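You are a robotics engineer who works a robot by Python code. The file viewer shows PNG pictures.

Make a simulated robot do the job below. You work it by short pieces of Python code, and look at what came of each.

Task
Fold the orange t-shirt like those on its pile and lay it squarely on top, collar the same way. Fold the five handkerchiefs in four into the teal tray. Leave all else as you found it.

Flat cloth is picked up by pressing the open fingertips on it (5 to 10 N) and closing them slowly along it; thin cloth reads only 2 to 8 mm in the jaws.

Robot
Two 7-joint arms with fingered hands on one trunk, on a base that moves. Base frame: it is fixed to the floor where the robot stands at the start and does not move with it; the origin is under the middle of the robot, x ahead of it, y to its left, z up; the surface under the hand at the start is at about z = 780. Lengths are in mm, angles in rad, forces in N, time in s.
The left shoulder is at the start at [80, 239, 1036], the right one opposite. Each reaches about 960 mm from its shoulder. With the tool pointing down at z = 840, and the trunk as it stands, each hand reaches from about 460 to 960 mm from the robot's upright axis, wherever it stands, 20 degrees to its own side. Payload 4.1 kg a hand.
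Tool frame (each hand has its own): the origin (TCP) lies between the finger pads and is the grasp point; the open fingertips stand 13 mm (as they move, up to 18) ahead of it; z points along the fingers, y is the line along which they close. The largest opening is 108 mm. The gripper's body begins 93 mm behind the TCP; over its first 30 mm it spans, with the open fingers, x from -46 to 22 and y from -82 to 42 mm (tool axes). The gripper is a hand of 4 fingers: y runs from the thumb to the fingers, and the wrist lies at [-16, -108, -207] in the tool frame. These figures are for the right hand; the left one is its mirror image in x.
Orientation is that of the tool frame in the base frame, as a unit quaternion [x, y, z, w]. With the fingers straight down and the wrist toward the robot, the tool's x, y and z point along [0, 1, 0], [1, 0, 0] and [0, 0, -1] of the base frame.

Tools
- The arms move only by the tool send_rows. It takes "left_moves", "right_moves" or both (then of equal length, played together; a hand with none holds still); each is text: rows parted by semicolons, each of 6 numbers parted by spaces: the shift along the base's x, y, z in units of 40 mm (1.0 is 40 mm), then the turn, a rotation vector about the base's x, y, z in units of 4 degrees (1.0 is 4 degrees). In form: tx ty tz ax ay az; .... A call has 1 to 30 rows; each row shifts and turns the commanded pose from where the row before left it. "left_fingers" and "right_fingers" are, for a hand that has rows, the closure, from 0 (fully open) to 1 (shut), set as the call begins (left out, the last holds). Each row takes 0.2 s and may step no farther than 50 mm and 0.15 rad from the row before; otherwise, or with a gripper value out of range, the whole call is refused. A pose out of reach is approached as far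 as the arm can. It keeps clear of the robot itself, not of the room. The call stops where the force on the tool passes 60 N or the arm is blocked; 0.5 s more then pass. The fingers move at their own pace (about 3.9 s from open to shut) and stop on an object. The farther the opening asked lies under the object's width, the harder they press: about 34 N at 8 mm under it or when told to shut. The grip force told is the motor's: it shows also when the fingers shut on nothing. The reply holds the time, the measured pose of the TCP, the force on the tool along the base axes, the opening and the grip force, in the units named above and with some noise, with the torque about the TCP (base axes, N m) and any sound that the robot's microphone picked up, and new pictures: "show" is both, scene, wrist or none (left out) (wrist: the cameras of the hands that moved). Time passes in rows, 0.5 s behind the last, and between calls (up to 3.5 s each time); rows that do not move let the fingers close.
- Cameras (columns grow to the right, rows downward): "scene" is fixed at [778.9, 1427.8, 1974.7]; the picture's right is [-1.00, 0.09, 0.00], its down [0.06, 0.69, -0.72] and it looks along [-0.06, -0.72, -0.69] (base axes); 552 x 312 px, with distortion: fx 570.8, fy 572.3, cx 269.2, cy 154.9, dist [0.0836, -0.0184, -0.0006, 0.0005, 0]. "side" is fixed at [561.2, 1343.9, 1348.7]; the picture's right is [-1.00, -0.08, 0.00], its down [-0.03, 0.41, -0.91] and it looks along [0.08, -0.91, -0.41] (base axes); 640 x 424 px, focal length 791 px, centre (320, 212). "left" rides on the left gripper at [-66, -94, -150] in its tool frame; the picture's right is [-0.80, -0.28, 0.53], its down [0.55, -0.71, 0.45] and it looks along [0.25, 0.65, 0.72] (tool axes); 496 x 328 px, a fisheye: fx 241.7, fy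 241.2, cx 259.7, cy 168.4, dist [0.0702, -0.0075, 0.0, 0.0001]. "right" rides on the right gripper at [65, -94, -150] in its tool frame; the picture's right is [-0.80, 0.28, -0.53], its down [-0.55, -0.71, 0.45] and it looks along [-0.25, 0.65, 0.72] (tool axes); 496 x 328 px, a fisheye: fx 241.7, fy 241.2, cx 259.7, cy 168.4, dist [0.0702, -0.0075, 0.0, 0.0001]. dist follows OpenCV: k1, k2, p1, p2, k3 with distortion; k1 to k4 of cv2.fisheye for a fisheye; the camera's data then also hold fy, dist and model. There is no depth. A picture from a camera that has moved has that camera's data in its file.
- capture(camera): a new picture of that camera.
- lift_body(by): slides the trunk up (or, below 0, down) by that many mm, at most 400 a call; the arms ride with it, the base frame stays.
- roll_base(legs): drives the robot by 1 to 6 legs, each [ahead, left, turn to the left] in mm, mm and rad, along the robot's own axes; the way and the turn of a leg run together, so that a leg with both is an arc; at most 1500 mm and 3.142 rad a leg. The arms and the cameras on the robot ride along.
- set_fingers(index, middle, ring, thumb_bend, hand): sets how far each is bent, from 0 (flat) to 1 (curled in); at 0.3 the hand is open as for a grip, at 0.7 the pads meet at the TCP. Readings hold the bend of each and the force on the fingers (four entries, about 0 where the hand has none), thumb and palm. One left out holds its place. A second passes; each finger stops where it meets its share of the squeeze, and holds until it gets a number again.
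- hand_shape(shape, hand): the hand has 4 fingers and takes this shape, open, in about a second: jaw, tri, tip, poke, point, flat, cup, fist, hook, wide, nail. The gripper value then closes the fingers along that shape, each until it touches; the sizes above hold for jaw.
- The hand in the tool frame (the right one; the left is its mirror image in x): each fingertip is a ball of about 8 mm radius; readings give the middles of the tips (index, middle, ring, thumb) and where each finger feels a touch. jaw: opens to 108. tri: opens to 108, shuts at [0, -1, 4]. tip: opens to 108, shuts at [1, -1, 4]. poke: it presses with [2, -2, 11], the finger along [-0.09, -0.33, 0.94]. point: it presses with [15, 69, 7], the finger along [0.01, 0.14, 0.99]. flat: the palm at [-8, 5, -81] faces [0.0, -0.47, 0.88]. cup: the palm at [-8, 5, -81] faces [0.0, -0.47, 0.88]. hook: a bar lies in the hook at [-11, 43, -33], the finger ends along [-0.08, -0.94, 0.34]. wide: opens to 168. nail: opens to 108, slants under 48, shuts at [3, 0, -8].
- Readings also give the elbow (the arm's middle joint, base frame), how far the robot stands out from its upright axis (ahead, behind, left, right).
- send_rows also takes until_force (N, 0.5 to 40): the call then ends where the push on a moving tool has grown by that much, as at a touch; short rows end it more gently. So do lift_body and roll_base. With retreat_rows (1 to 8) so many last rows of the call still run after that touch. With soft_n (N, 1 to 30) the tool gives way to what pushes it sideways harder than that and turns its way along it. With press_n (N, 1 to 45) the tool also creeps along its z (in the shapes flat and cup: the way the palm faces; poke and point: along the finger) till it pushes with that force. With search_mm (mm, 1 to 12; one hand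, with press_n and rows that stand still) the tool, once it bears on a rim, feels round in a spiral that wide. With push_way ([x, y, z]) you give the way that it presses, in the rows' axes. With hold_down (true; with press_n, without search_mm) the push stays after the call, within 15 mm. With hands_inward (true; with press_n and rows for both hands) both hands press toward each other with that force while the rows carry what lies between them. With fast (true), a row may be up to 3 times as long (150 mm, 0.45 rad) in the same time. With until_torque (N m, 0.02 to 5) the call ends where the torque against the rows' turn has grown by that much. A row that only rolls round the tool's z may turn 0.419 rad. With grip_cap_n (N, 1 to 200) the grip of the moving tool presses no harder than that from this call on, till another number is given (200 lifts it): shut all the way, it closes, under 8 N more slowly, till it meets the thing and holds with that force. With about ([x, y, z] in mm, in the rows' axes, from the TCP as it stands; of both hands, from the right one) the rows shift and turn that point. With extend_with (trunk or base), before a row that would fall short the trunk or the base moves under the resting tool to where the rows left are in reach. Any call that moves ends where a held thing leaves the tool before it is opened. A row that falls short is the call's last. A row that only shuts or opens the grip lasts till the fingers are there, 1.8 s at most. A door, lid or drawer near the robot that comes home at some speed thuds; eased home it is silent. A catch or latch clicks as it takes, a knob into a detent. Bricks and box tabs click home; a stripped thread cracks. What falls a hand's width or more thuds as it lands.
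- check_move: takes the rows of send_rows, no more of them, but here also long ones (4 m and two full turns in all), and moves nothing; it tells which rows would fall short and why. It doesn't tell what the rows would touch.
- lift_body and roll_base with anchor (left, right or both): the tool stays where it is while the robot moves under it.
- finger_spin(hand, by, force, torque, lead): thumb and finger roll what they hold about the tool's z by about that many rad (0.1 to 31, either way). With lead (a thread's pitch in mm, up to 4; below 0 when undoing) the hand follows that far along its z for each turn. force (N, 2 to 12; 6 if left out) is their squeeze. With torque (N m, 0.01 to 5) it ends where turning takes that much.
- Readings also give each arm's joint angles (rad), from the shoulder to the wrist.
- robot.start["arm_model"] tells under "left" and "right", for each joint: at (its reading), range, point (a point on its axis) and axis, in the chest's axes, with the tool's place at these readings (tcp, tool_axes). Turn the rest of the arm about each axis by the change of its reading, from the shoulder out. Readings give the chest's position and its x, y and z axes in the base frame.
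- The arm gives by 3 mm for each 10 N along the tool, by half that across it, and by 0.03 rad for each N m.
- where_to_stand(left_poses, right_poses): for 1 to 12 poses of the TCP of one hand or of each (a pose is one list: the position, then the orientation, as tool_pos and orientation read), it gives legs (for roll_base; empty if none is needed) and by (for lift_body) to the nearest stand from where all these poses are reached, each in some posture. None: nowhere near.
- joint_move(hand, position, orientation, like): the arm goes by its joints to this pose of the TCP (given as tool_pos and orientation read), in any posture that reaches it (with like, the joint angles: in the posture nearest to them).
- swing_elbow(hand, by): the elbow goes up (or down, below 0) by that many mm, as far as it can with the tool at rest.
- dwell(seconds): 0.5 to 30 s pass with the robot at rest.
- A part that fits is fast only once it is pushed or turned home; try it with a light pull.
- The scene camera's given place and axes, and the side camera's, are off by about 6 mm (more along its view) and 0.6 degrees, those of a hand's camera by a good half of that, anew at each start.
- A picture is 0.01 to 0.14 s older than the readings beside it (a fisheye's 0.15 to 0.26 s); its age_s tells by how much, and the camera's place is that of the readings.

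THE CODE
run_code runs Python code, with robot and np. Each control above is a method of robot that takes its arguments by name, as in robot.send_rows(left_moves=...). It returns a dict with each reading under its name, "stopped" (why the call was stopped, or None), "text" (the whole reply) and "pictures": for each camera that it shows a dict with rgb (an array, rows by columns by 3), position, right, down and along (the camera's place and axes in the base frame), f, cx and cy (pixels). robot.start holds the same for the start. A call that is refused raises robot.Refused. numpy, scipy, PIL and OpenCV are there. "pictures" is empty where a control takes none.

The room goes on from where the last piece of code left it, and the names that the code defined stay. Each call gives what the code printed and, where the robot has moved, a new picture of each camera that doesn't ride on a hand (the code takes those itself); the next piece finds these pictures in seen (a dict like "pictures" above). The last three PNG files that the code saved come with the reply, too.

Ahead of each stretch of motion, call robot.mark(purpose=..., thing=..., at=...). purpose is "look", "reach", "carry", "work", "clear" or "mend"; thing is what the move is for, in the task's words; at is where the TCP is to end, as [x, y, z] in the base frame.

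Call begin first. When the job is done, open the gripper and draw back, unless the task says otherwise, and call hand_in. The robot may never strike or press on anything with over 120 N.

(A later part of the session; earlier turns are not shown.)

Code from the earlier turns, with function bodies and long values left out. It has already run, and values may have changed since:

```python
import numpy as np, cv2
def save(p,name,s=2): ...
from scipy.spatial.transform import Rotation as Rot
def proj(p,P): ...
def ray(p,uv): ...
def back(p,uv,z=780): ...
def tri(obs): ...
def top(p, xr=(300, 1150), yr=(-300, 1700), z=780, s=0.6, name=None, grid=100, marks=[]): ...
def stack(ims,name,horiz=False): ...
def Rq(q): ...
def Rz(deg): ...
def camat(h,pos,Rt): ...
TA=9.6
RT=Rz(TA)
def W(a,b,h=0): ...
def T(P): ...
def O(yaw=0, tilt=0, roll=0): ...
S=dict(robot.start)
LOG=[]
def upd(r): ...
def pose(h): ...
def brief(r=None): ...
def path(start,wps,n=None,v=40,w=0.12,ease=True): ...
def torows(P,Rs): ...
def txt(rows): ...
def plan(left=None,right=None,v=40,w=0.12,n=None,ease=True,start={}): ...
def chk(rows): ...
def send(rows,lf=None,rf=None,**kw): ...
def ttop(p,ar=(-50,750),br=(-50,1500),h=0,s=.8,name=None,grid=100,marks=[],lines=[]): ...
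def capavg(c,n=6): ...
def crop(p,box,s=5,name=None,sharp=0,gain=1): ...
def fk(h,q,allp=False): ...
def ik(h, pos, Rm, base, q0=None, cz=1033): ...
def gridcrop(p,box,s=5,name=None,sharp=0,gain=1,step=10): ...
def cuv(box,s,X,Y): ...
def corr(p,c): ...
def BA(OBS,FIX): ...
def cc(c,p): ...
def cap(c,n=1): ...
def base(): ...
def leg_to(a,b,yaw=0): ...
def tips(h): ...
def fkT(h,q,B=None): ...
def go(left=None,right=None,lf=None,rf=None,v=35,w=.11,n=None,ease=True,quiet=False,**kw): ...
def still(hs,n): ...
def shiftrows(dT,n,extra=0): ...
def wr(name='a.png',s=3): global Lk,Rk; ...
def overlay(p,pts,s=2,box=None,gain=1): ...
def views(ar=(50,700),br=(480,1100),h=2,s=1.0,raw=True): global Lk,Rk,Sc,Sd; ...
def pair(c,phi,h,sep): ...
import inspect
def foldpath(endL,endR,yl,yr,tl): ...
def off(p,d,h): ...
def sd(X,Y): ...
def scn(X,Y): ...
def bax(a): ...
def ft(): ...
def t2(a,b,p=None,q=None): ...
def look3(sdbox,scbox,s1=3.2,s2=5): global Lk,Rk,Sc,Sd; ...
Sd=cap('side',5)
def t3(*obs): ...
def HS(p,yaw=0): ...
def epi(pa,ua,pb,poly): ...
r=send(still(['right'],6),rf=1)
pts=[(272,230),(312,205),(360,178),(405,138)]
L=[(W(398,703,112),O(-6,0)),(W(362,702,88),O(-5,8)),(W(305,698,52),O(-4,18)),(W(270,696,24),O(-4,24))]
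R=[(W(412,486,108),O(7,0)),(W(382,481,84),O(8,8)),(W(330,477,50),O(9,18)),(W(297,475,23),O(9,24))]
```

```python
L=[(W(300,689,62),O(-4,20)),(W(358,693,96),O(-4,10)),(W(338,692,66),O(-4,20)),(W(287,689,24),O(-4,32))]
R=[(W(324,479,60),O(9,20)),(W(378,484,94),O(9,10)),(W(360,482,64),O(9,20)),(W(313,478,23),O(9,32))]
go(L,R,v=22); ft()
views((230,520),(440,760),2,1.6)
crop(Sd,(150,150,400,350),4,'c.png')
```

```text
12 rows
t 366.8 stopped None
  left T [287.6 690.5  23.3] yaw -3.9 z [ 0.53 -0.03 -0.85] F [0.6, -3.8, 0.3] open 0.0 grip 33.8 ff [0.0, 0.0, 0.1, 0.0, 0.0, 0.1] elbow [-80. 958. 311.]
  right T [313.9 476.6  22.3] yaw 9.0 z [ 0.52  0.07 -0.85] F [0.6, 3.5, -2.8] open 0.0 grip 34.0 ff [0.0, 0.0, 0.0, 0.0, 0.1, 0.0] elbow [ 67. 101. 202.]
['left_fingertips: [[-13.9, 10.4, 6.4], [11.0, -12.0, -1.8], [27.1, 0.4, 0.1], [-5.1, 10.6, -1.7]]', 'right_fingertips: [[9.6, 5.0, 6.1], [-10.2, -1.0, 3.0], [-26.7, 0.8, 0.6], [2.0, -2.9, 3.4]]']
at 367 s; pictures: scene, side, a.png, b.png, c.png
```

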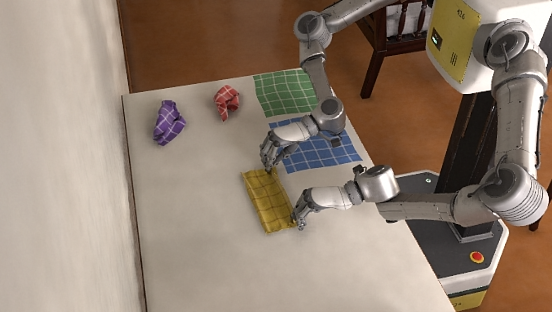

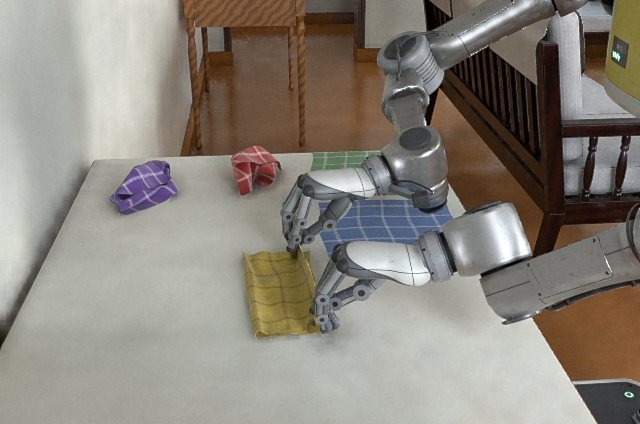

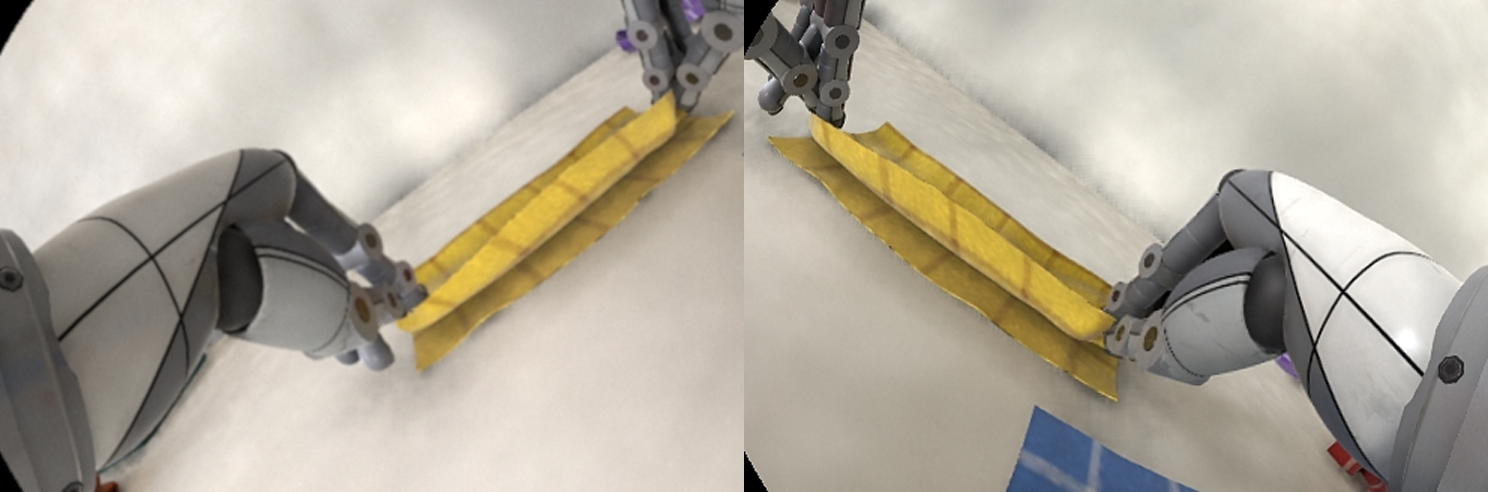

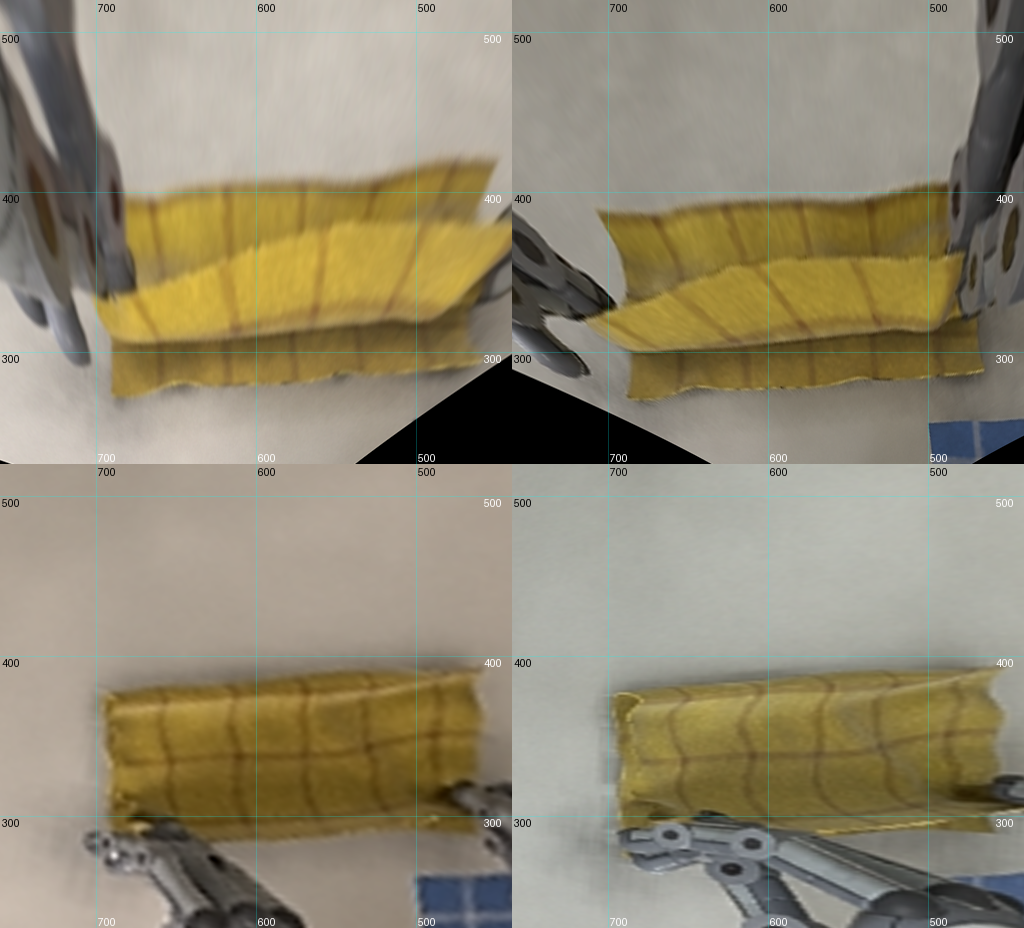

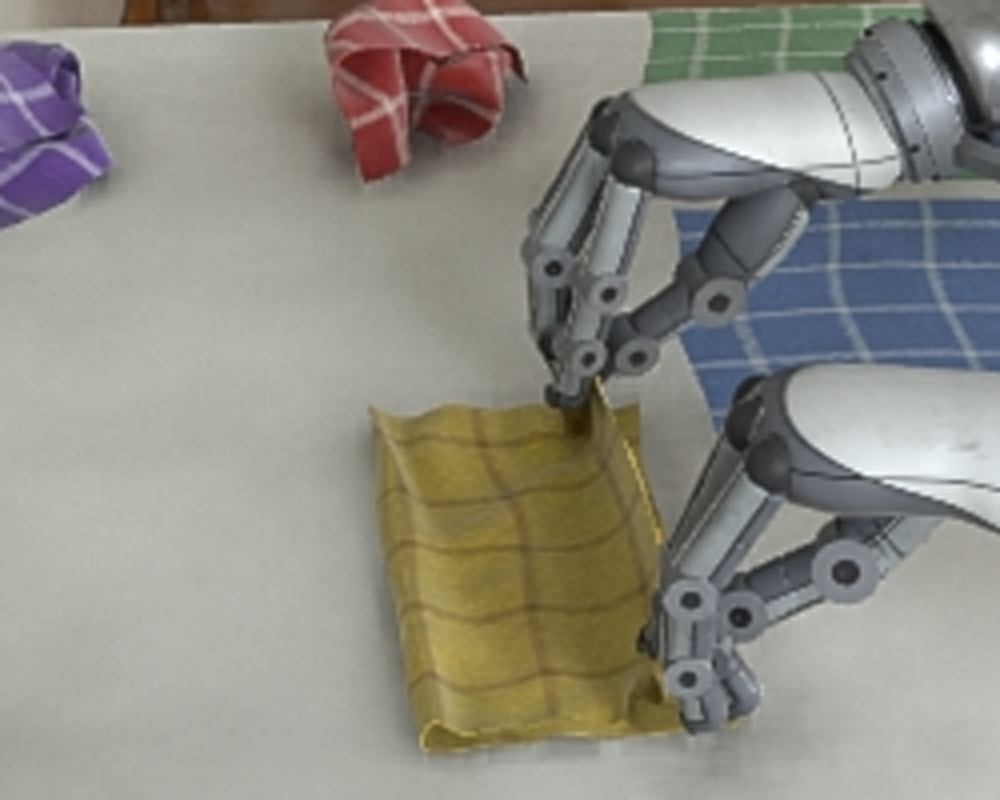

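```python
robot.mark(purpose="clear",thing="yellow handkerchief",at=list(W(225,692,50)))
L=[(W(272,689,27),O(-4,20)),(W(240,689,25),O(-4,8)),(W(222,692,45),O(-4,2))]
R=[(W(298,477,26),O(9,20)),(W(262,475,24),O(9,8)),(W(244,472,45),O(9,2))]
rows=plan(L,R,n=9,ease=False); rows={h:np.r_[np.zeros((3,6)),x] for h,x in rows.items()}
print(chk(rows)[:40])
r=send(rows,lf=.58,rf=.58); brief(r); ft()
views((230,520),(440,760),2,1.6)
crop(Sd,(150,150,400,350),4,'c.png')
```

```text
every row is in reach
left fingertips at
t 371.1 stopped None
  left T [221.2 693.   44.8] yaw -4.1 z [ 0.04 -0.01 -1.  ] F [0.2, 1.3, -0.3] open 45.5 grip 0.1 ff [0.1, 0.0, 0.1, 0.0, 0.0, 0.0] elbow [-71. 961. 411.]
  right T [244.8 470.6  46.3] yaw 8.6 z [ 0.04  0.01 -1.  ] F [3.6, 0.8, -0.8] open 46.0 grip 0.0 ff [0.1, 0.0, 0.1, 0.0, 0.0, 0.1] elbow [ 87.  97. 247.]
['left_fingertips: [[-8.6, 30.6, 2.7], [9.7, 30.4, 3.6], [28.3, 30.9, -0.6], [2.3, -30.6, 3.3]]', 'right_fingertips: [[8.9, 30.9, 4.1], [-9.4, 31.3, 4.0], [-26.8, 30.7, 0.4], [-3.3, -30.4, 3.4]]']
at 371 s; pictures: scene, side, a.png, b.png, c.png
```

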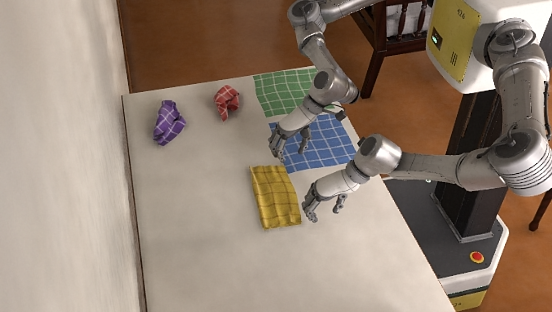

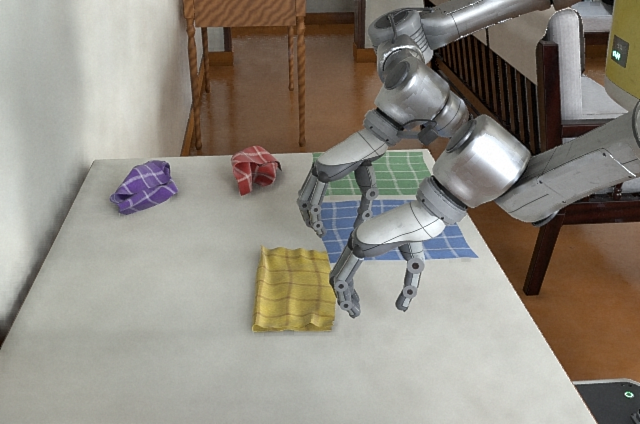

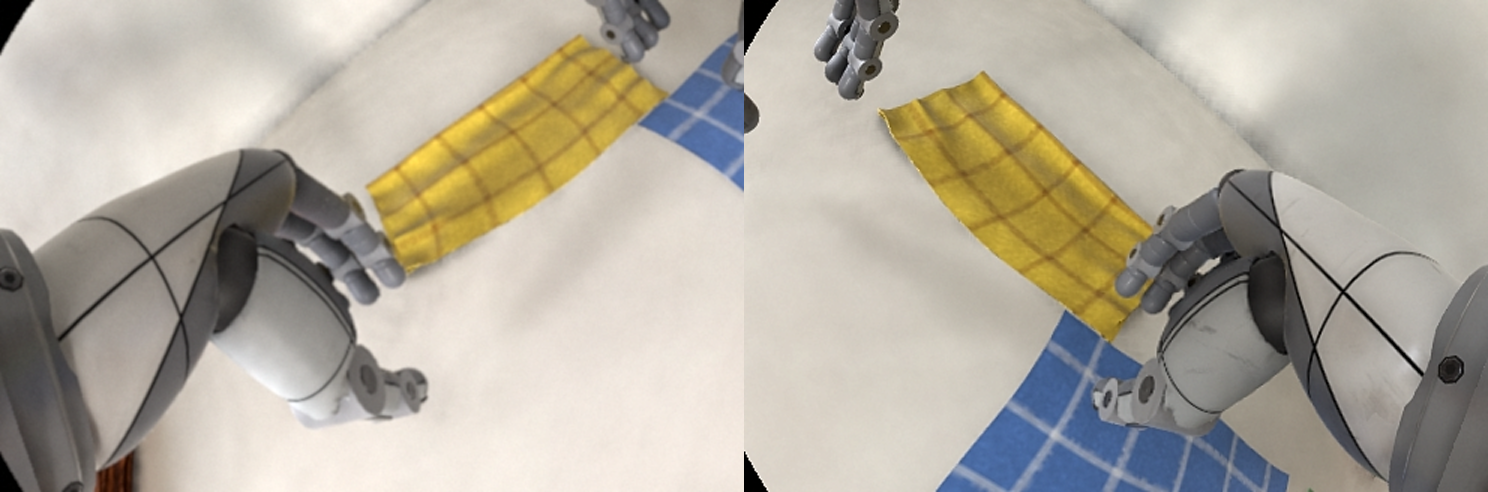

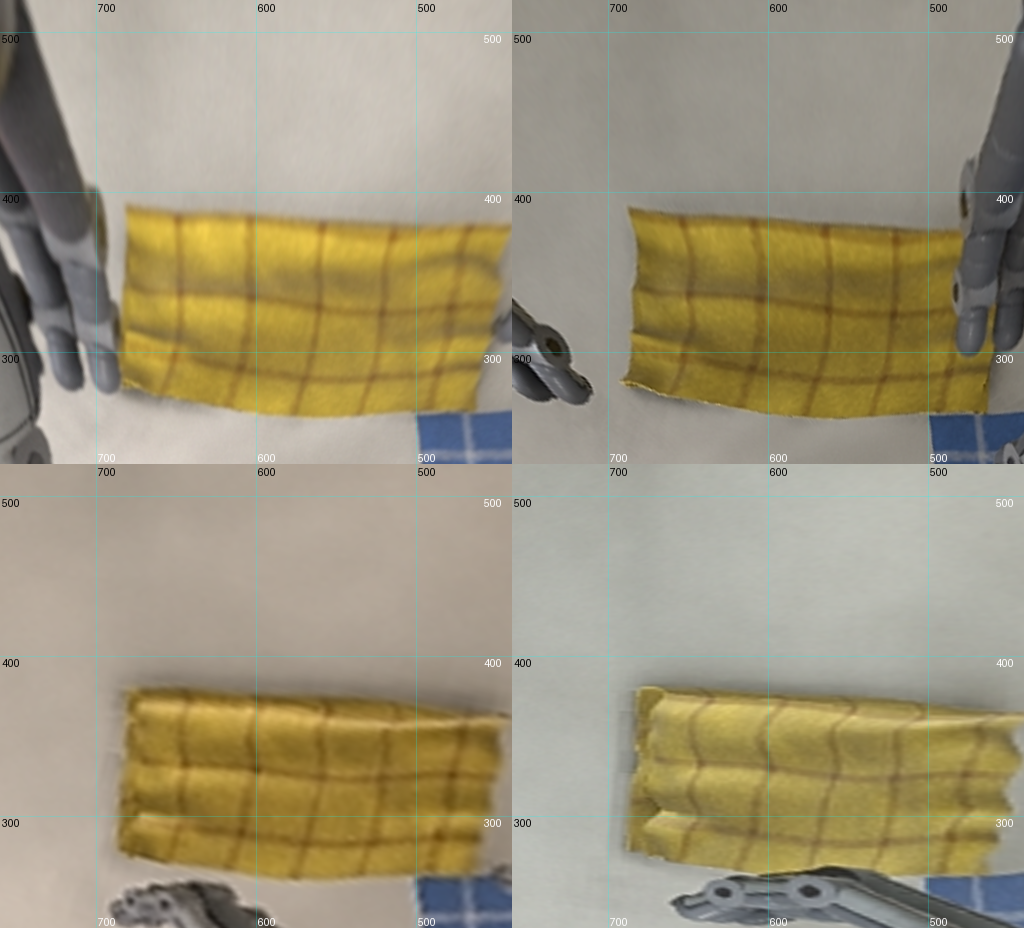

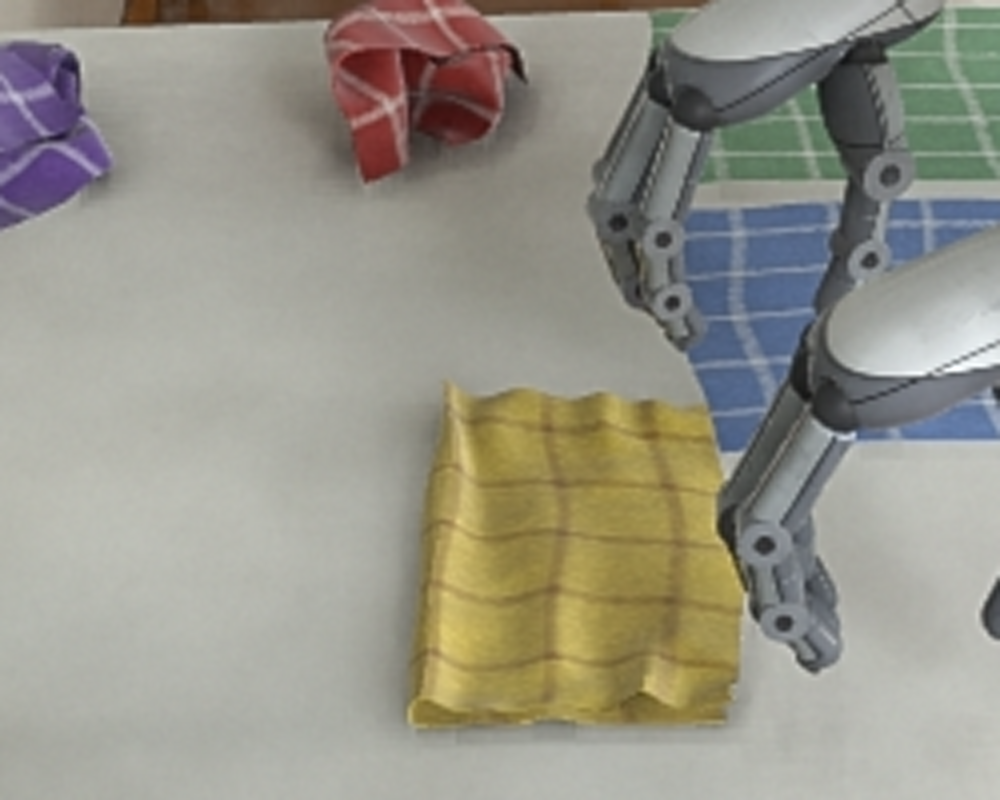

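```python
RL=O(-93.5,-.3)
robot.mark(purpose="reach",thing="yellow handkerchief",at=list(W(316,569,13)))
L=[(W(245,660,75),O(-25,0)),(W(300,590,70),O(-75,0)),(W(316,569,40),RL),(W(316,569,16),RL)]
R=[(W(245,450,75),O(10,0)),(W(255,400,125),O(14,0)),(W(265,375,150),O(15,0))]
go(L,R,lf=.58,v=30)
print(S['left_joint angles'])
r=send(still(['left'],3),press_n=8); brief(r); ft()
views((230,420),(440,720),2,2)
```

```text
18 rows
t 375.2 stopped None
  left T [316.6 569.2  15.8] yaw -93.4 z [ 0.    0.01 -1.  ] F [-0.8, 0.6, 0.8] open 45.5 grip 0.1 ff [0.0, 0.0, 0.0, 0.0, 0.0, 0.1] elbow [ 91. 782. 438.]
  right T [264.7 374.8 149.1] yaw 14.8 z [-0.   -0.01 -1.  ] F [2.7, -0.5, -0.7] open 46.0 grip 0.0 ff [0.1, 0.0, 0.0, 0.0, 0.0, 0.0] elbow [ 82.   0. 324.]
[1.597, 0.792, -2.382, 1.283, 0.143, 0.728, 1.082]
t 376.1 stopped None
  left T [316.6 568.3  12. ] yaw -93.4 z [ 0. -0. -1.] F [-1.6, 0.0, 7.6] open 45.8 grip 0.1 ff [0.0, 0.0, 0.1, 0.0, 0.1, 0.1] elbow [ 91. 781. 433.]
  right T [264.2 374.5 150.2] yaw 14.8 z [-0.   -0.01 -1.  ] F [3.2, -0.5, -1.0] open 46.0 grip 0.0 ff [0.1, 0.0, 0.0, 0.0, 0.0, 0.0] elbow [ 82.   1. 324.]
['left_fingertips: [[-8.6, 30.6, 2.7], [10.2, 29.6, 4.8], [28.3, 30.9, -0.6], [2.3, -30.6, 3.3]]', 'right_fingertips: [[8.9, 30.9, 4.1], [-9.4, 31.3, 4.0], [-26.8, 30.7, 0.4], [-3.3, -30.4, 3.4]]']
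at 376 s; pictures: scene, side, a.png, b.png
```

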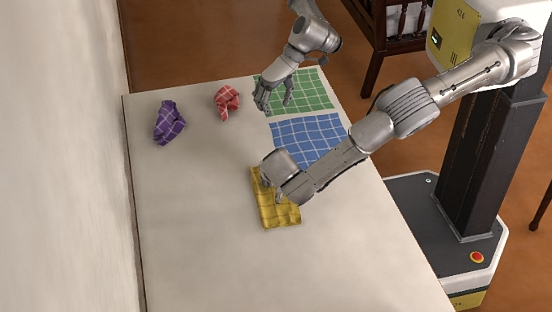

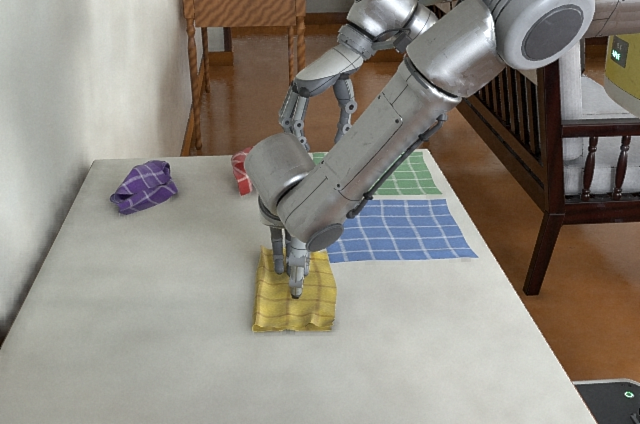

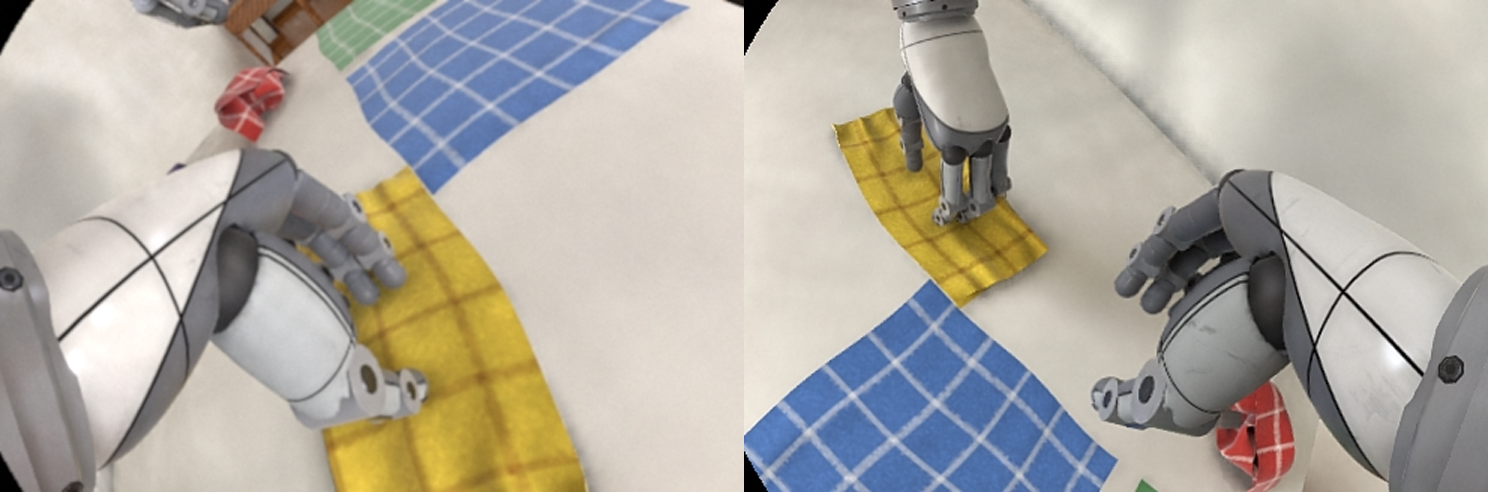

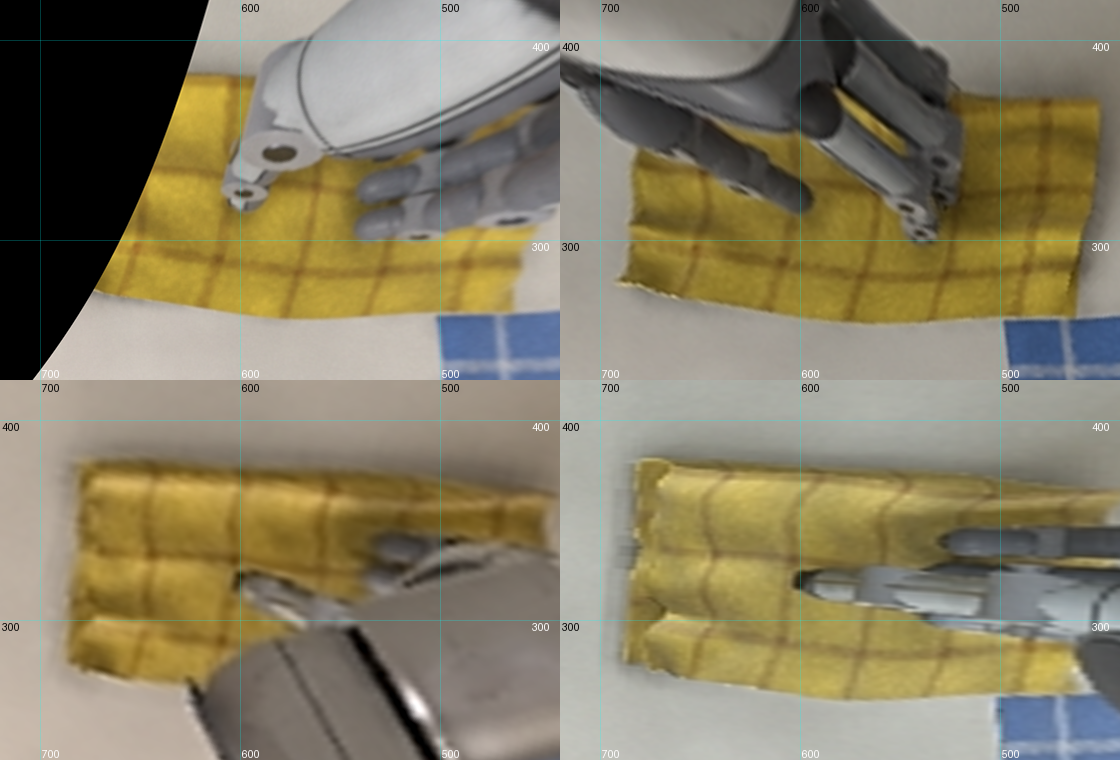

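```python
robot.mark(purpose="work",thing="yellow handkerchief",at=list(W(330,569,150)))
r=send(still(['left'],4),lf=.78,press_n=8); brief(r); ft()
wr('b.png')
r=send(still(['left'],3),lf=1,press_n=4,grip_cap_n=16); brief(r); ft()
go(left=[(W(320,569,60),RL),(W(335,569,150),RL)],v=22); ft()
look3((210,170,380,350),(230,130,340,240),4,6.5)
```

```text
t 378.0 stopped None
  left T [317.  567.7   9.9] yaw -93.3 z [ 0.01  0.   -1.  ] F [0.2, -0.1, 9.5] open 16.8 grip 2.5 ff [0.1, 0.0, 0.1, 0.0, 0.0, 0.1] elbow [ 92. 781. 432.]
  right T [264.5 373.9 149.9] yaw 14.8 z [-0.   -0.01 -1.  ] F [3.7, -1.0, -1.1] open 46.0 grip 0.1 ff [0.0, 0.0, 0.0, 0.0, 0.1, 0.0] elbow [ 82.   0. 324.]
['left_fingertips: [[-8.4, 10.0, 1.9], [10.0, 13.5, 1.9], [27.3, 10.6, -0.2], [-0.8, -10.4, 1.1]]', 'right_fingertips: [[8.9, 30.9, 4.1], [-9.4, 31.3, 4.0], [-26.8, 30.7, 0.4], [-3.3, -30.4, 3.4]]']
t 379.3 stopped None
  left T [317.  568.5  10.6] yaw -93.3 z [ 0.    0.01 -1.  ] F [1.1, 0.2, 4.8] open 9.8 grip 15.9 ff [0.0, 0.0, 0.0, 0.1, 0.0, 0.0] elbow [ 91. 781. 433.]
  right T [264.7 374.3 149.8] yaw 14.8 z [-0.   -0.01 -1.  ] F [3.8, -0.7, -0.8] open 46.0 grip 0.1 ff [0.0, 0.0, 0.1, 0.0, 0.1, 0.0] elbow [ 82.   0. 324.]
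['left_fingertips: [[-8.1, 8.7, 2.7], [9.8, 10.5, 3.1], [26.5, 8.1, -0.2], [-2.7, -6.7, 1.5]]', 'right_fingertips: [[8.9, 30.9, 4.1], [-9.4, 31.3, 4.0], [-26.8, 30.7, 0.4], [-3.3, -30.4, 3.4]]']
8 rows
t 381.4 stopped None
  left T [334.  570.3 148.3] yaw -93.8 z [-0.    0.01 -1.  ] F [-0.1, 0.2, -0.9] open 3.0 grip 16.1 ff [0.0, 0.0, 0.0, 0.0, 0.1, 0.1] elbow [ 70. 804. 493.]
  right T [264.9 374.6 149.6] yaw 14.8 z [-0.   -0.01 -1.  ] F [4.0, -0.1, 0.2] open 46.0 grip 0.0 ff [0.1, 0.0, 0.0, 0.1, 0.1, 0.1] elbow [ 82.   0. 324.]
['left_fingertips: [[-7.6, 9.0, 3.6], [10.8, 8.2, 4.0], [26.9, 4.1, 0.5], [-1.0, -6.5, 1.8]]', 'right_fingertips: [[8.9, 30.9, 4.1], [-9.4, 31.3, 4.0], [-26.8, 30.7, 0.4], [-3.3, -30.4, 3.4]]']
at 382 s; pictures: scene, side, b.png, a.png, c.png
```

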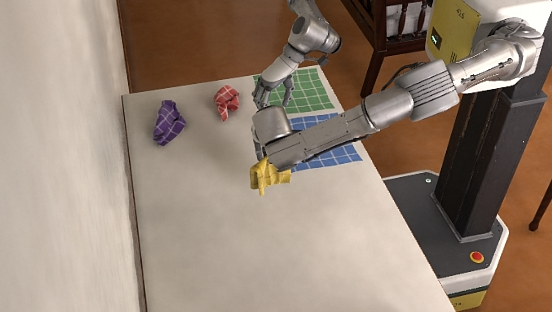

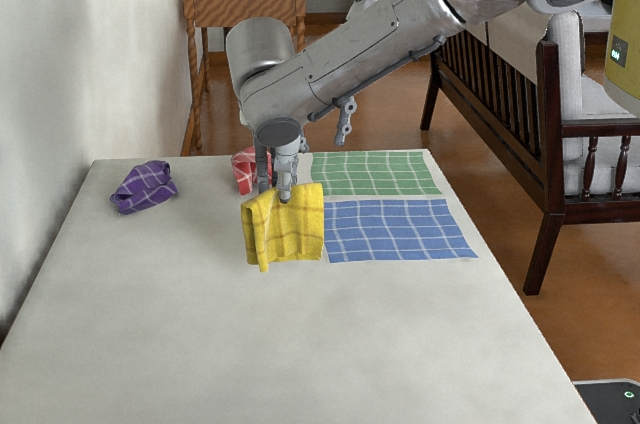

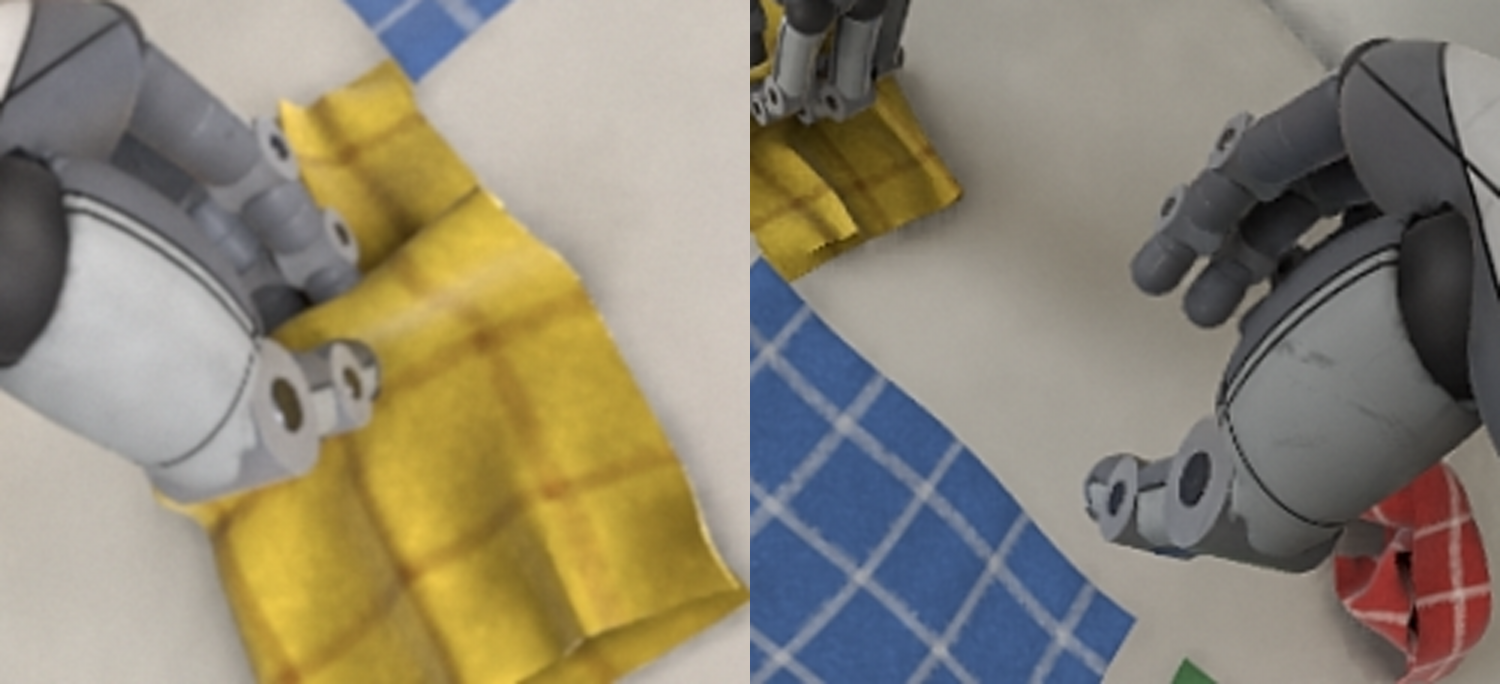

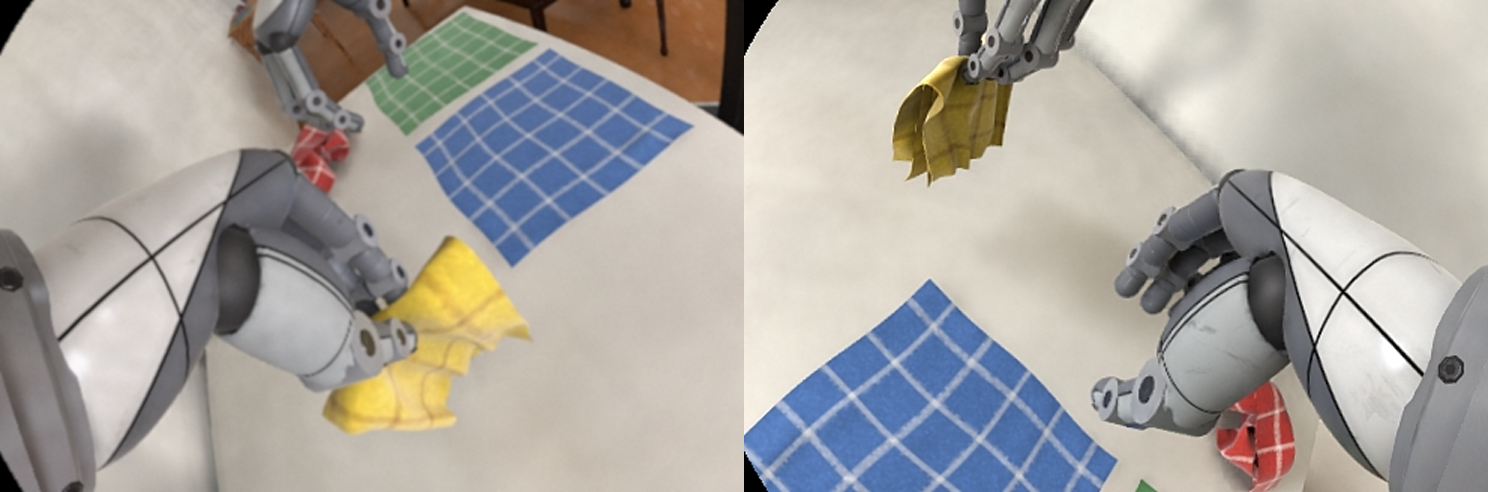

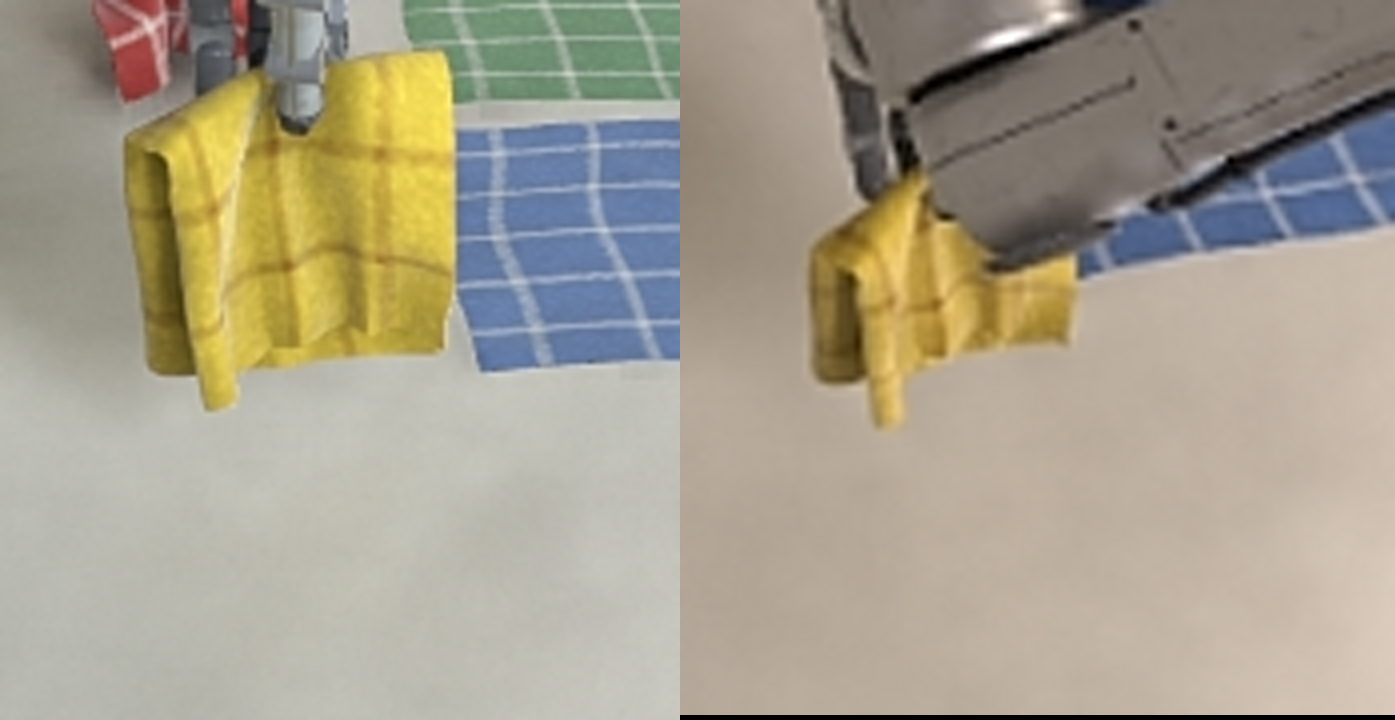

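```python
print(S['left_joint angles'])
L=[(W(345,585,165),O(-60,0)),(W(359,612,180),O(0,0))]
print(chk(plan(L,None,v=30,w=.13))[:300])
cz=S['chest position'][2]
for q0 in (S['left_joint angles'],[1.79,0.648,-2.22,1.82,0.574,-0.609,1.969]):
  for p,yw,tl in[((385,1208,130),0,0),((556,1208,22),0,0),((556,1208,22),0,-10),((575,1208,60),0,0),((556,1208,22),-30,0)]:
    e,q=ik('left',W(*p),O(yw,tl),(-325,985,0),q0,cz); print(p,yw,tl,round(e,1),q.round(2))
```

```text
[1.716, 0.909, -2.204, 1.244, -0.148, 0.932, 1.391]
left hand would fall short: row 14, 15 (row 14: joint 5, 7 at its end (1 is at the shoulder); short by 2.0 mm and 0.122 rad; another posture of the arm reaches the last pose; with extend_with the robot looks for a place from which the rows are in reach)
left fingertips at the last pose, as now bent 
(385, 1208, 130) 0 0 0.0 [ 1.97  0.88 -2.52  1.84  0.68 -0.45  2.04]
(556, 1208, 22) 0 0 0.0 [ 1.43  0.53 -1.96  0.85  1.44 -0.5   0.94]
(556, 1208, 22) 0 -10 8.1 [ 1.35  0.33 -1.53  0.37  1.57 -0.82  0.37]
(575, 1208, 60) 0 0 0.0 [ 1.41  0.5  -1.71  0.71  1.44 -0.65  0.72]
(556, 1208, 22) -30 0 7.2 [ 1.33  0.42 -2.52  0.24  0.29  0.68  2.12]
(385, 1208, 130) 0 0 0.0 [ 1.9   0.94 -2.39  1.85  0.76 -0.54  1.89]
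(556, 1208, 22) 0 0 0.0 [ 1.42  0.53 -1.92  0.85  1.41 -0.52  0.93]
(556, 1208, 22) 0 -10 8.1 [ 1.36  0.33 -1.53  0.37  1.57 -0.82  0.37]
(575, 1208, 60) 0 0 0.0 [ 1.42  0.5  -1.74  0.71  1.47 -0.64  0.72]
(556, 1208, 22) -30 0 1.9 [ 1.28  0.38 -1.07  0.37  1.59 -0.79 -0.45]
at 382 s; pictures: scene, side
```

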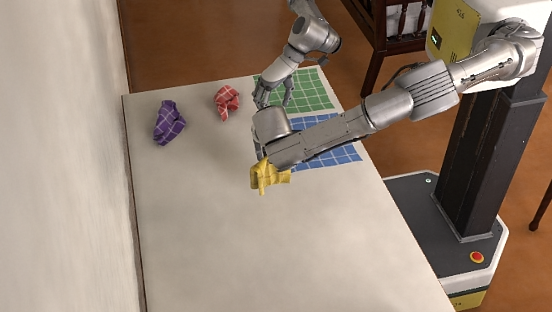

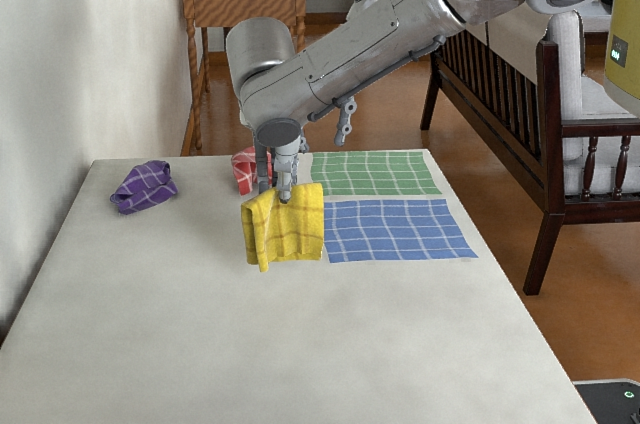

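```python
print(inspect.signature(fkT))
q0=np.array(S['left_joint angles']); B=base()
e,q1=ik('left',W(359,612,180),O(0,0),B,[1.85,0.85,-2.3,1.85,0.7,-0.55,1.9],cz); print(e,q1.round(2))
def fkw(h,q,B=None):
    B=B or base(); c=W(B[0],B[1]); c[2]=S['chest position'][2]; Rb=Rz(TA+B[2]); p,R_=fk(h,q); return c+Rb@p,Rb@R_
for s in np.linspace(0,1,7):
    p,R_=fkw('left',q0+(q1-q0)*s); Rt=RT.T@R_
    print(T(p).round(0),'z',Rt[:,2].round(2),'yaw',round(np.degrees(np.arctan2(Rt[1,1],Rt[0,1]))))
```

```text
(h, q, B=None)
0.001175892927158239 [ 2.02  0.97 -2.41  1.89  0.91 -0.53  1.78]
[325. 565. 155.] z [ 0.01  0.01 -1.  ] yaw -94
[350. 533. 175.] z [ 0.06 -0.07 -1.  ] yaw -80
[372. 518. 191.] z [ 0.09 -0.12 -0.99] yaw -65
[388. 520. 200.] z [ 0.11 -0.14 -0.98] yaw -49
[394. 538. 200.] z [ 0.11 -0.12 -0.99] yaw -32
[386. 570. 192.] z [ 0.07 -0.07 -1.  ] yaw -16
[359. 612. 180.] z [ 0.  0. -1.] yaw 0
at 382 s; pictures: none, as the robot has not moved
```

```python
def jm(h,pos,Rm,like):
    r=upd(robot.joint_move(hand=h,position=[float(x) for x in pos],orientation=[float(x) for x in Rot.from_matrix(Rm).as_quat()],like=[float(x) for x in like])); LOG.append(r['text']); return r
robot.mark(purpose="carry",thing="yellow handkerchief",at=list(W(556,1208,22)))
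r=jm('left',W(359,612,180),O(0,0),q1); brief(r); print(S['left_joint angles'])
r=upd(robot.roll_base(legs=[leg_to(-328,985,0)])); brief(r); print(base())
views((250,700),(1000,1400),38,1.3)
```

```text
Traceback (most recent call last):
  File "code139", line 4, in <module>
    r=jm('left',W(359,612,180),O(0,0),q1); brief(r); print(S['left_joint angles'])
  File "code139", line 2, in jm
    r=upd(robot.joint_move(hand=h,position=[float(x) for x in pos],orientation=[float(x) for x in Rot.from_matrix(Rm).as_quat()],like=[float(x) for x in like])); LOG.append(r['text']); return r
          ~~~~~~~~~~~~~~~~^^^^^^^^^^^^^^^^^^^^^^^^^^^^^^^^^^^^^^^^^^^^^^^^^^^^^^^^^^^^^^^^^^^^^^^^^^^^^^^^^^^^^^^^^^^^^^^^^^^^^^^^^^^^^^^^^^^^^^^^^^^^^^^^^^^^^
Refused: it found no way there; nothing moved
at 382 s; pictures: scene, side
```

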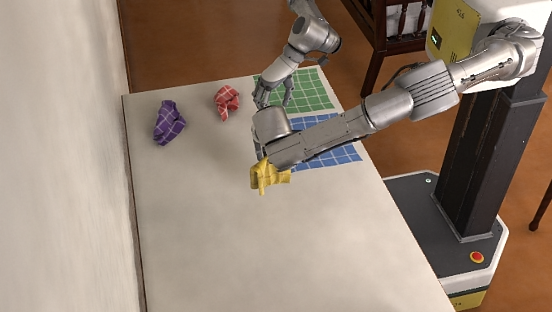

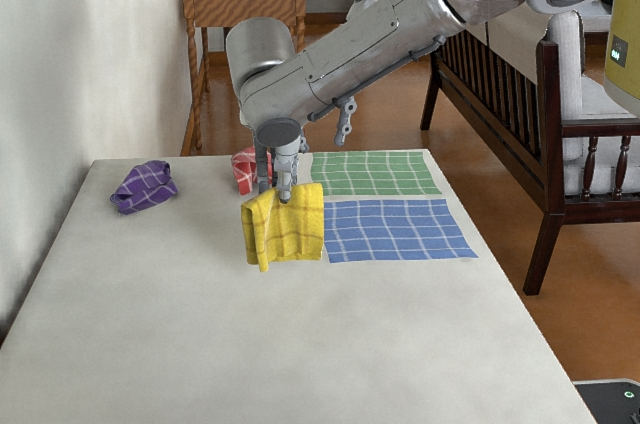

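```python
p0,R0_=pose('left'); pf,Rf=fkw('left',q0); dp=p0-pf
cands={}
cands['fk']=[(fkw('left',q0+(q1-q0)*s)[0]+dp*(1-s),fkw('left',q0+(q1-q0)*s)[1]) for s in np.linspace(1/6,1,6)]
for tl in (0,10,20):
  for hh in (150,180):
    for aa in (330,380):
        cands[(tl,hh,aa)]=[(W(aa,580,hh),O(-60,tl)),(W(aa,600,hh),O(-30,tl)),(W(359,612,175),O(0,0))]
for k,L in cands.items(): print(k,chk(plan(L,None,v=30,w=.12))[:110].replace('\n',' '))
```

```text
fk every row is in reach left fingertips at the last pose, as now bent (base frame): [[720.0, 401.0, 958.0], [716
(0, 150, 330) every row is in reach left fingertips at the last pose, as now bent (base frame): [[720.0, 401.0, 953.0], [716
(0, 150, 380) left hand would fall short: row 15, 16 (row 15: joint 5, 7 at its end (1 is at the shoulder); short by 10.0 mm
(0, 180, 330) left hand would fall short: row 15, 16 (row 15: joint 5, 7 at its end (1 is at the shoulder); short by 8.0 mm 
(0, 180, 380) left hand would fall short: row 15, 16 (row 15: joint 5, 7 at its end (1 is at the shoulder); short by 6.0 mm 
(10, 150, 330) every row is in reach left fingertips at the last pose, as now bent (base frame): [[720.0, 401.0, 953.0], [716
(10, 150, 380) every row is in reach left fingertips at the last pose, as now bent (base frame): [[720.0, 401.0, 953.0], [716
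(10, 180, 330) every row is in reach left fingertips at the last pose, as now bent (base frame): [[720.0, 401.0, 953.0], [716
(10, 180, 380) every row is in reach left fingertips at the last pose, as now bent (base frame): [[720.0, 401.0, 953.0], [716
(20, 150, 330) every row is in reach left fingertips at the last pose, as now bent (base frame): [[720.0, 401.0, 953.0], [716
(20, 150, 380) every row is in reach left fingertips at the last pose, as now bent (base frame): [[720.0, 401.0, 953.0], [716
(20, 180, 330) every row is in reach left fingertips at the last pose, as now bent (base frame): [[720.0, 401.0, 953.0], [716
(20, 180, 380) every row is in reach left fingertips at the last pose, as now bent (base frame): [[720.0, 401.0, 953.0], [716
at 382 s; pictures: scene, side
```

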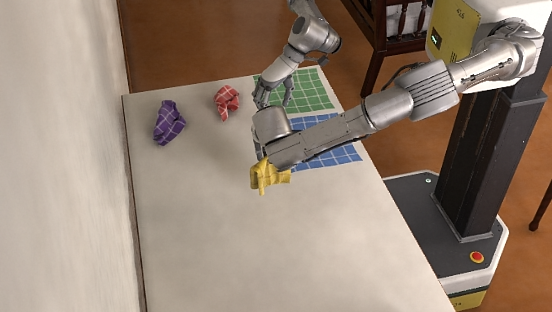

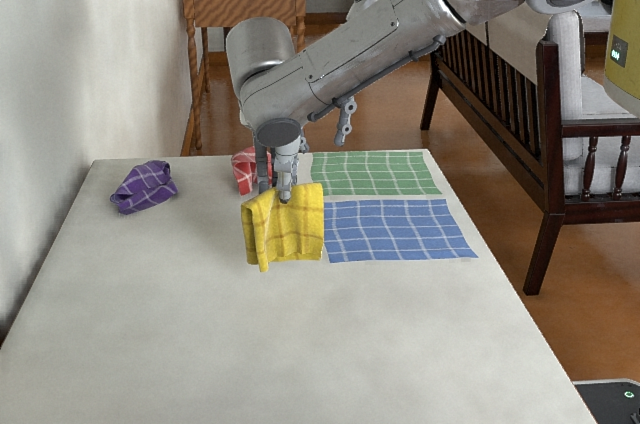

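```python
L=[(W(342,582,158),O(-62,10)),(W(352,600,170),O(-30,10)),(W(359,612,180),O(0,0))]
go(L,None,v=30,w=.13); print(S['left_joint angles'])
r=upd(robot.roll_base(legs=[leg_to(-328,985,0)])); brief(r); print(base())
views((250,700),(1000,1400),38,1.3)
```

```text
15 rows
t 385.6 stopped None
  left T [359.3 611.1 180.4] yaw -0.1 z [ 0.01 -0.   -1.  ] F [1.3, 0.4, -1.5] open 3.2 grip 15.7 ff [0.0, 0.0, 0.1, 0.0, 0.0, 0.0] elbow [ 30. 776. 611.]
  right T [264.8 374.4 149.8] yaw 14.8 z [-0.   -0.01 -1.  ] F [3.1, -1.1, -0.3] open 46.0 grip 0.1 ff [0.0, 0.1, 0.0, 0.1, 0.0, 0.0] elbow [ 82.   1. 324.]
[2.11, 0.916, -2.55, 1.92, 0.812, -0.45, 1.951]
t 389.5 stopped None
  left T [ 377.3 1206.4  180.2] yaw 0.5 z [ 0.01  0.   -1.  ] F [-0.2, 1.6, 0.3] open 3.2 grip 15.9 ff [0.0, 0.1, 0.0, 0.0, 0.1, 0.0] elbow [  47. 1366.  611.]
  right T [285.5 968.6 149.7] yaw 15.5 z [-0.   -0.01 -1.  ] F [2.4, -0.8, -0.6] open 46.0 grip 0.1 ff [0.0, 0.0, 0.0, 0.0, 0.0, 0.0] elbow [107. 593. 324.]
(np.float64(-327.0538696758106), np.float64(979.3572465296196), np.float64(0.1402825172239961))
at 390 s; pictures: scene, side, a.png, b.png
```

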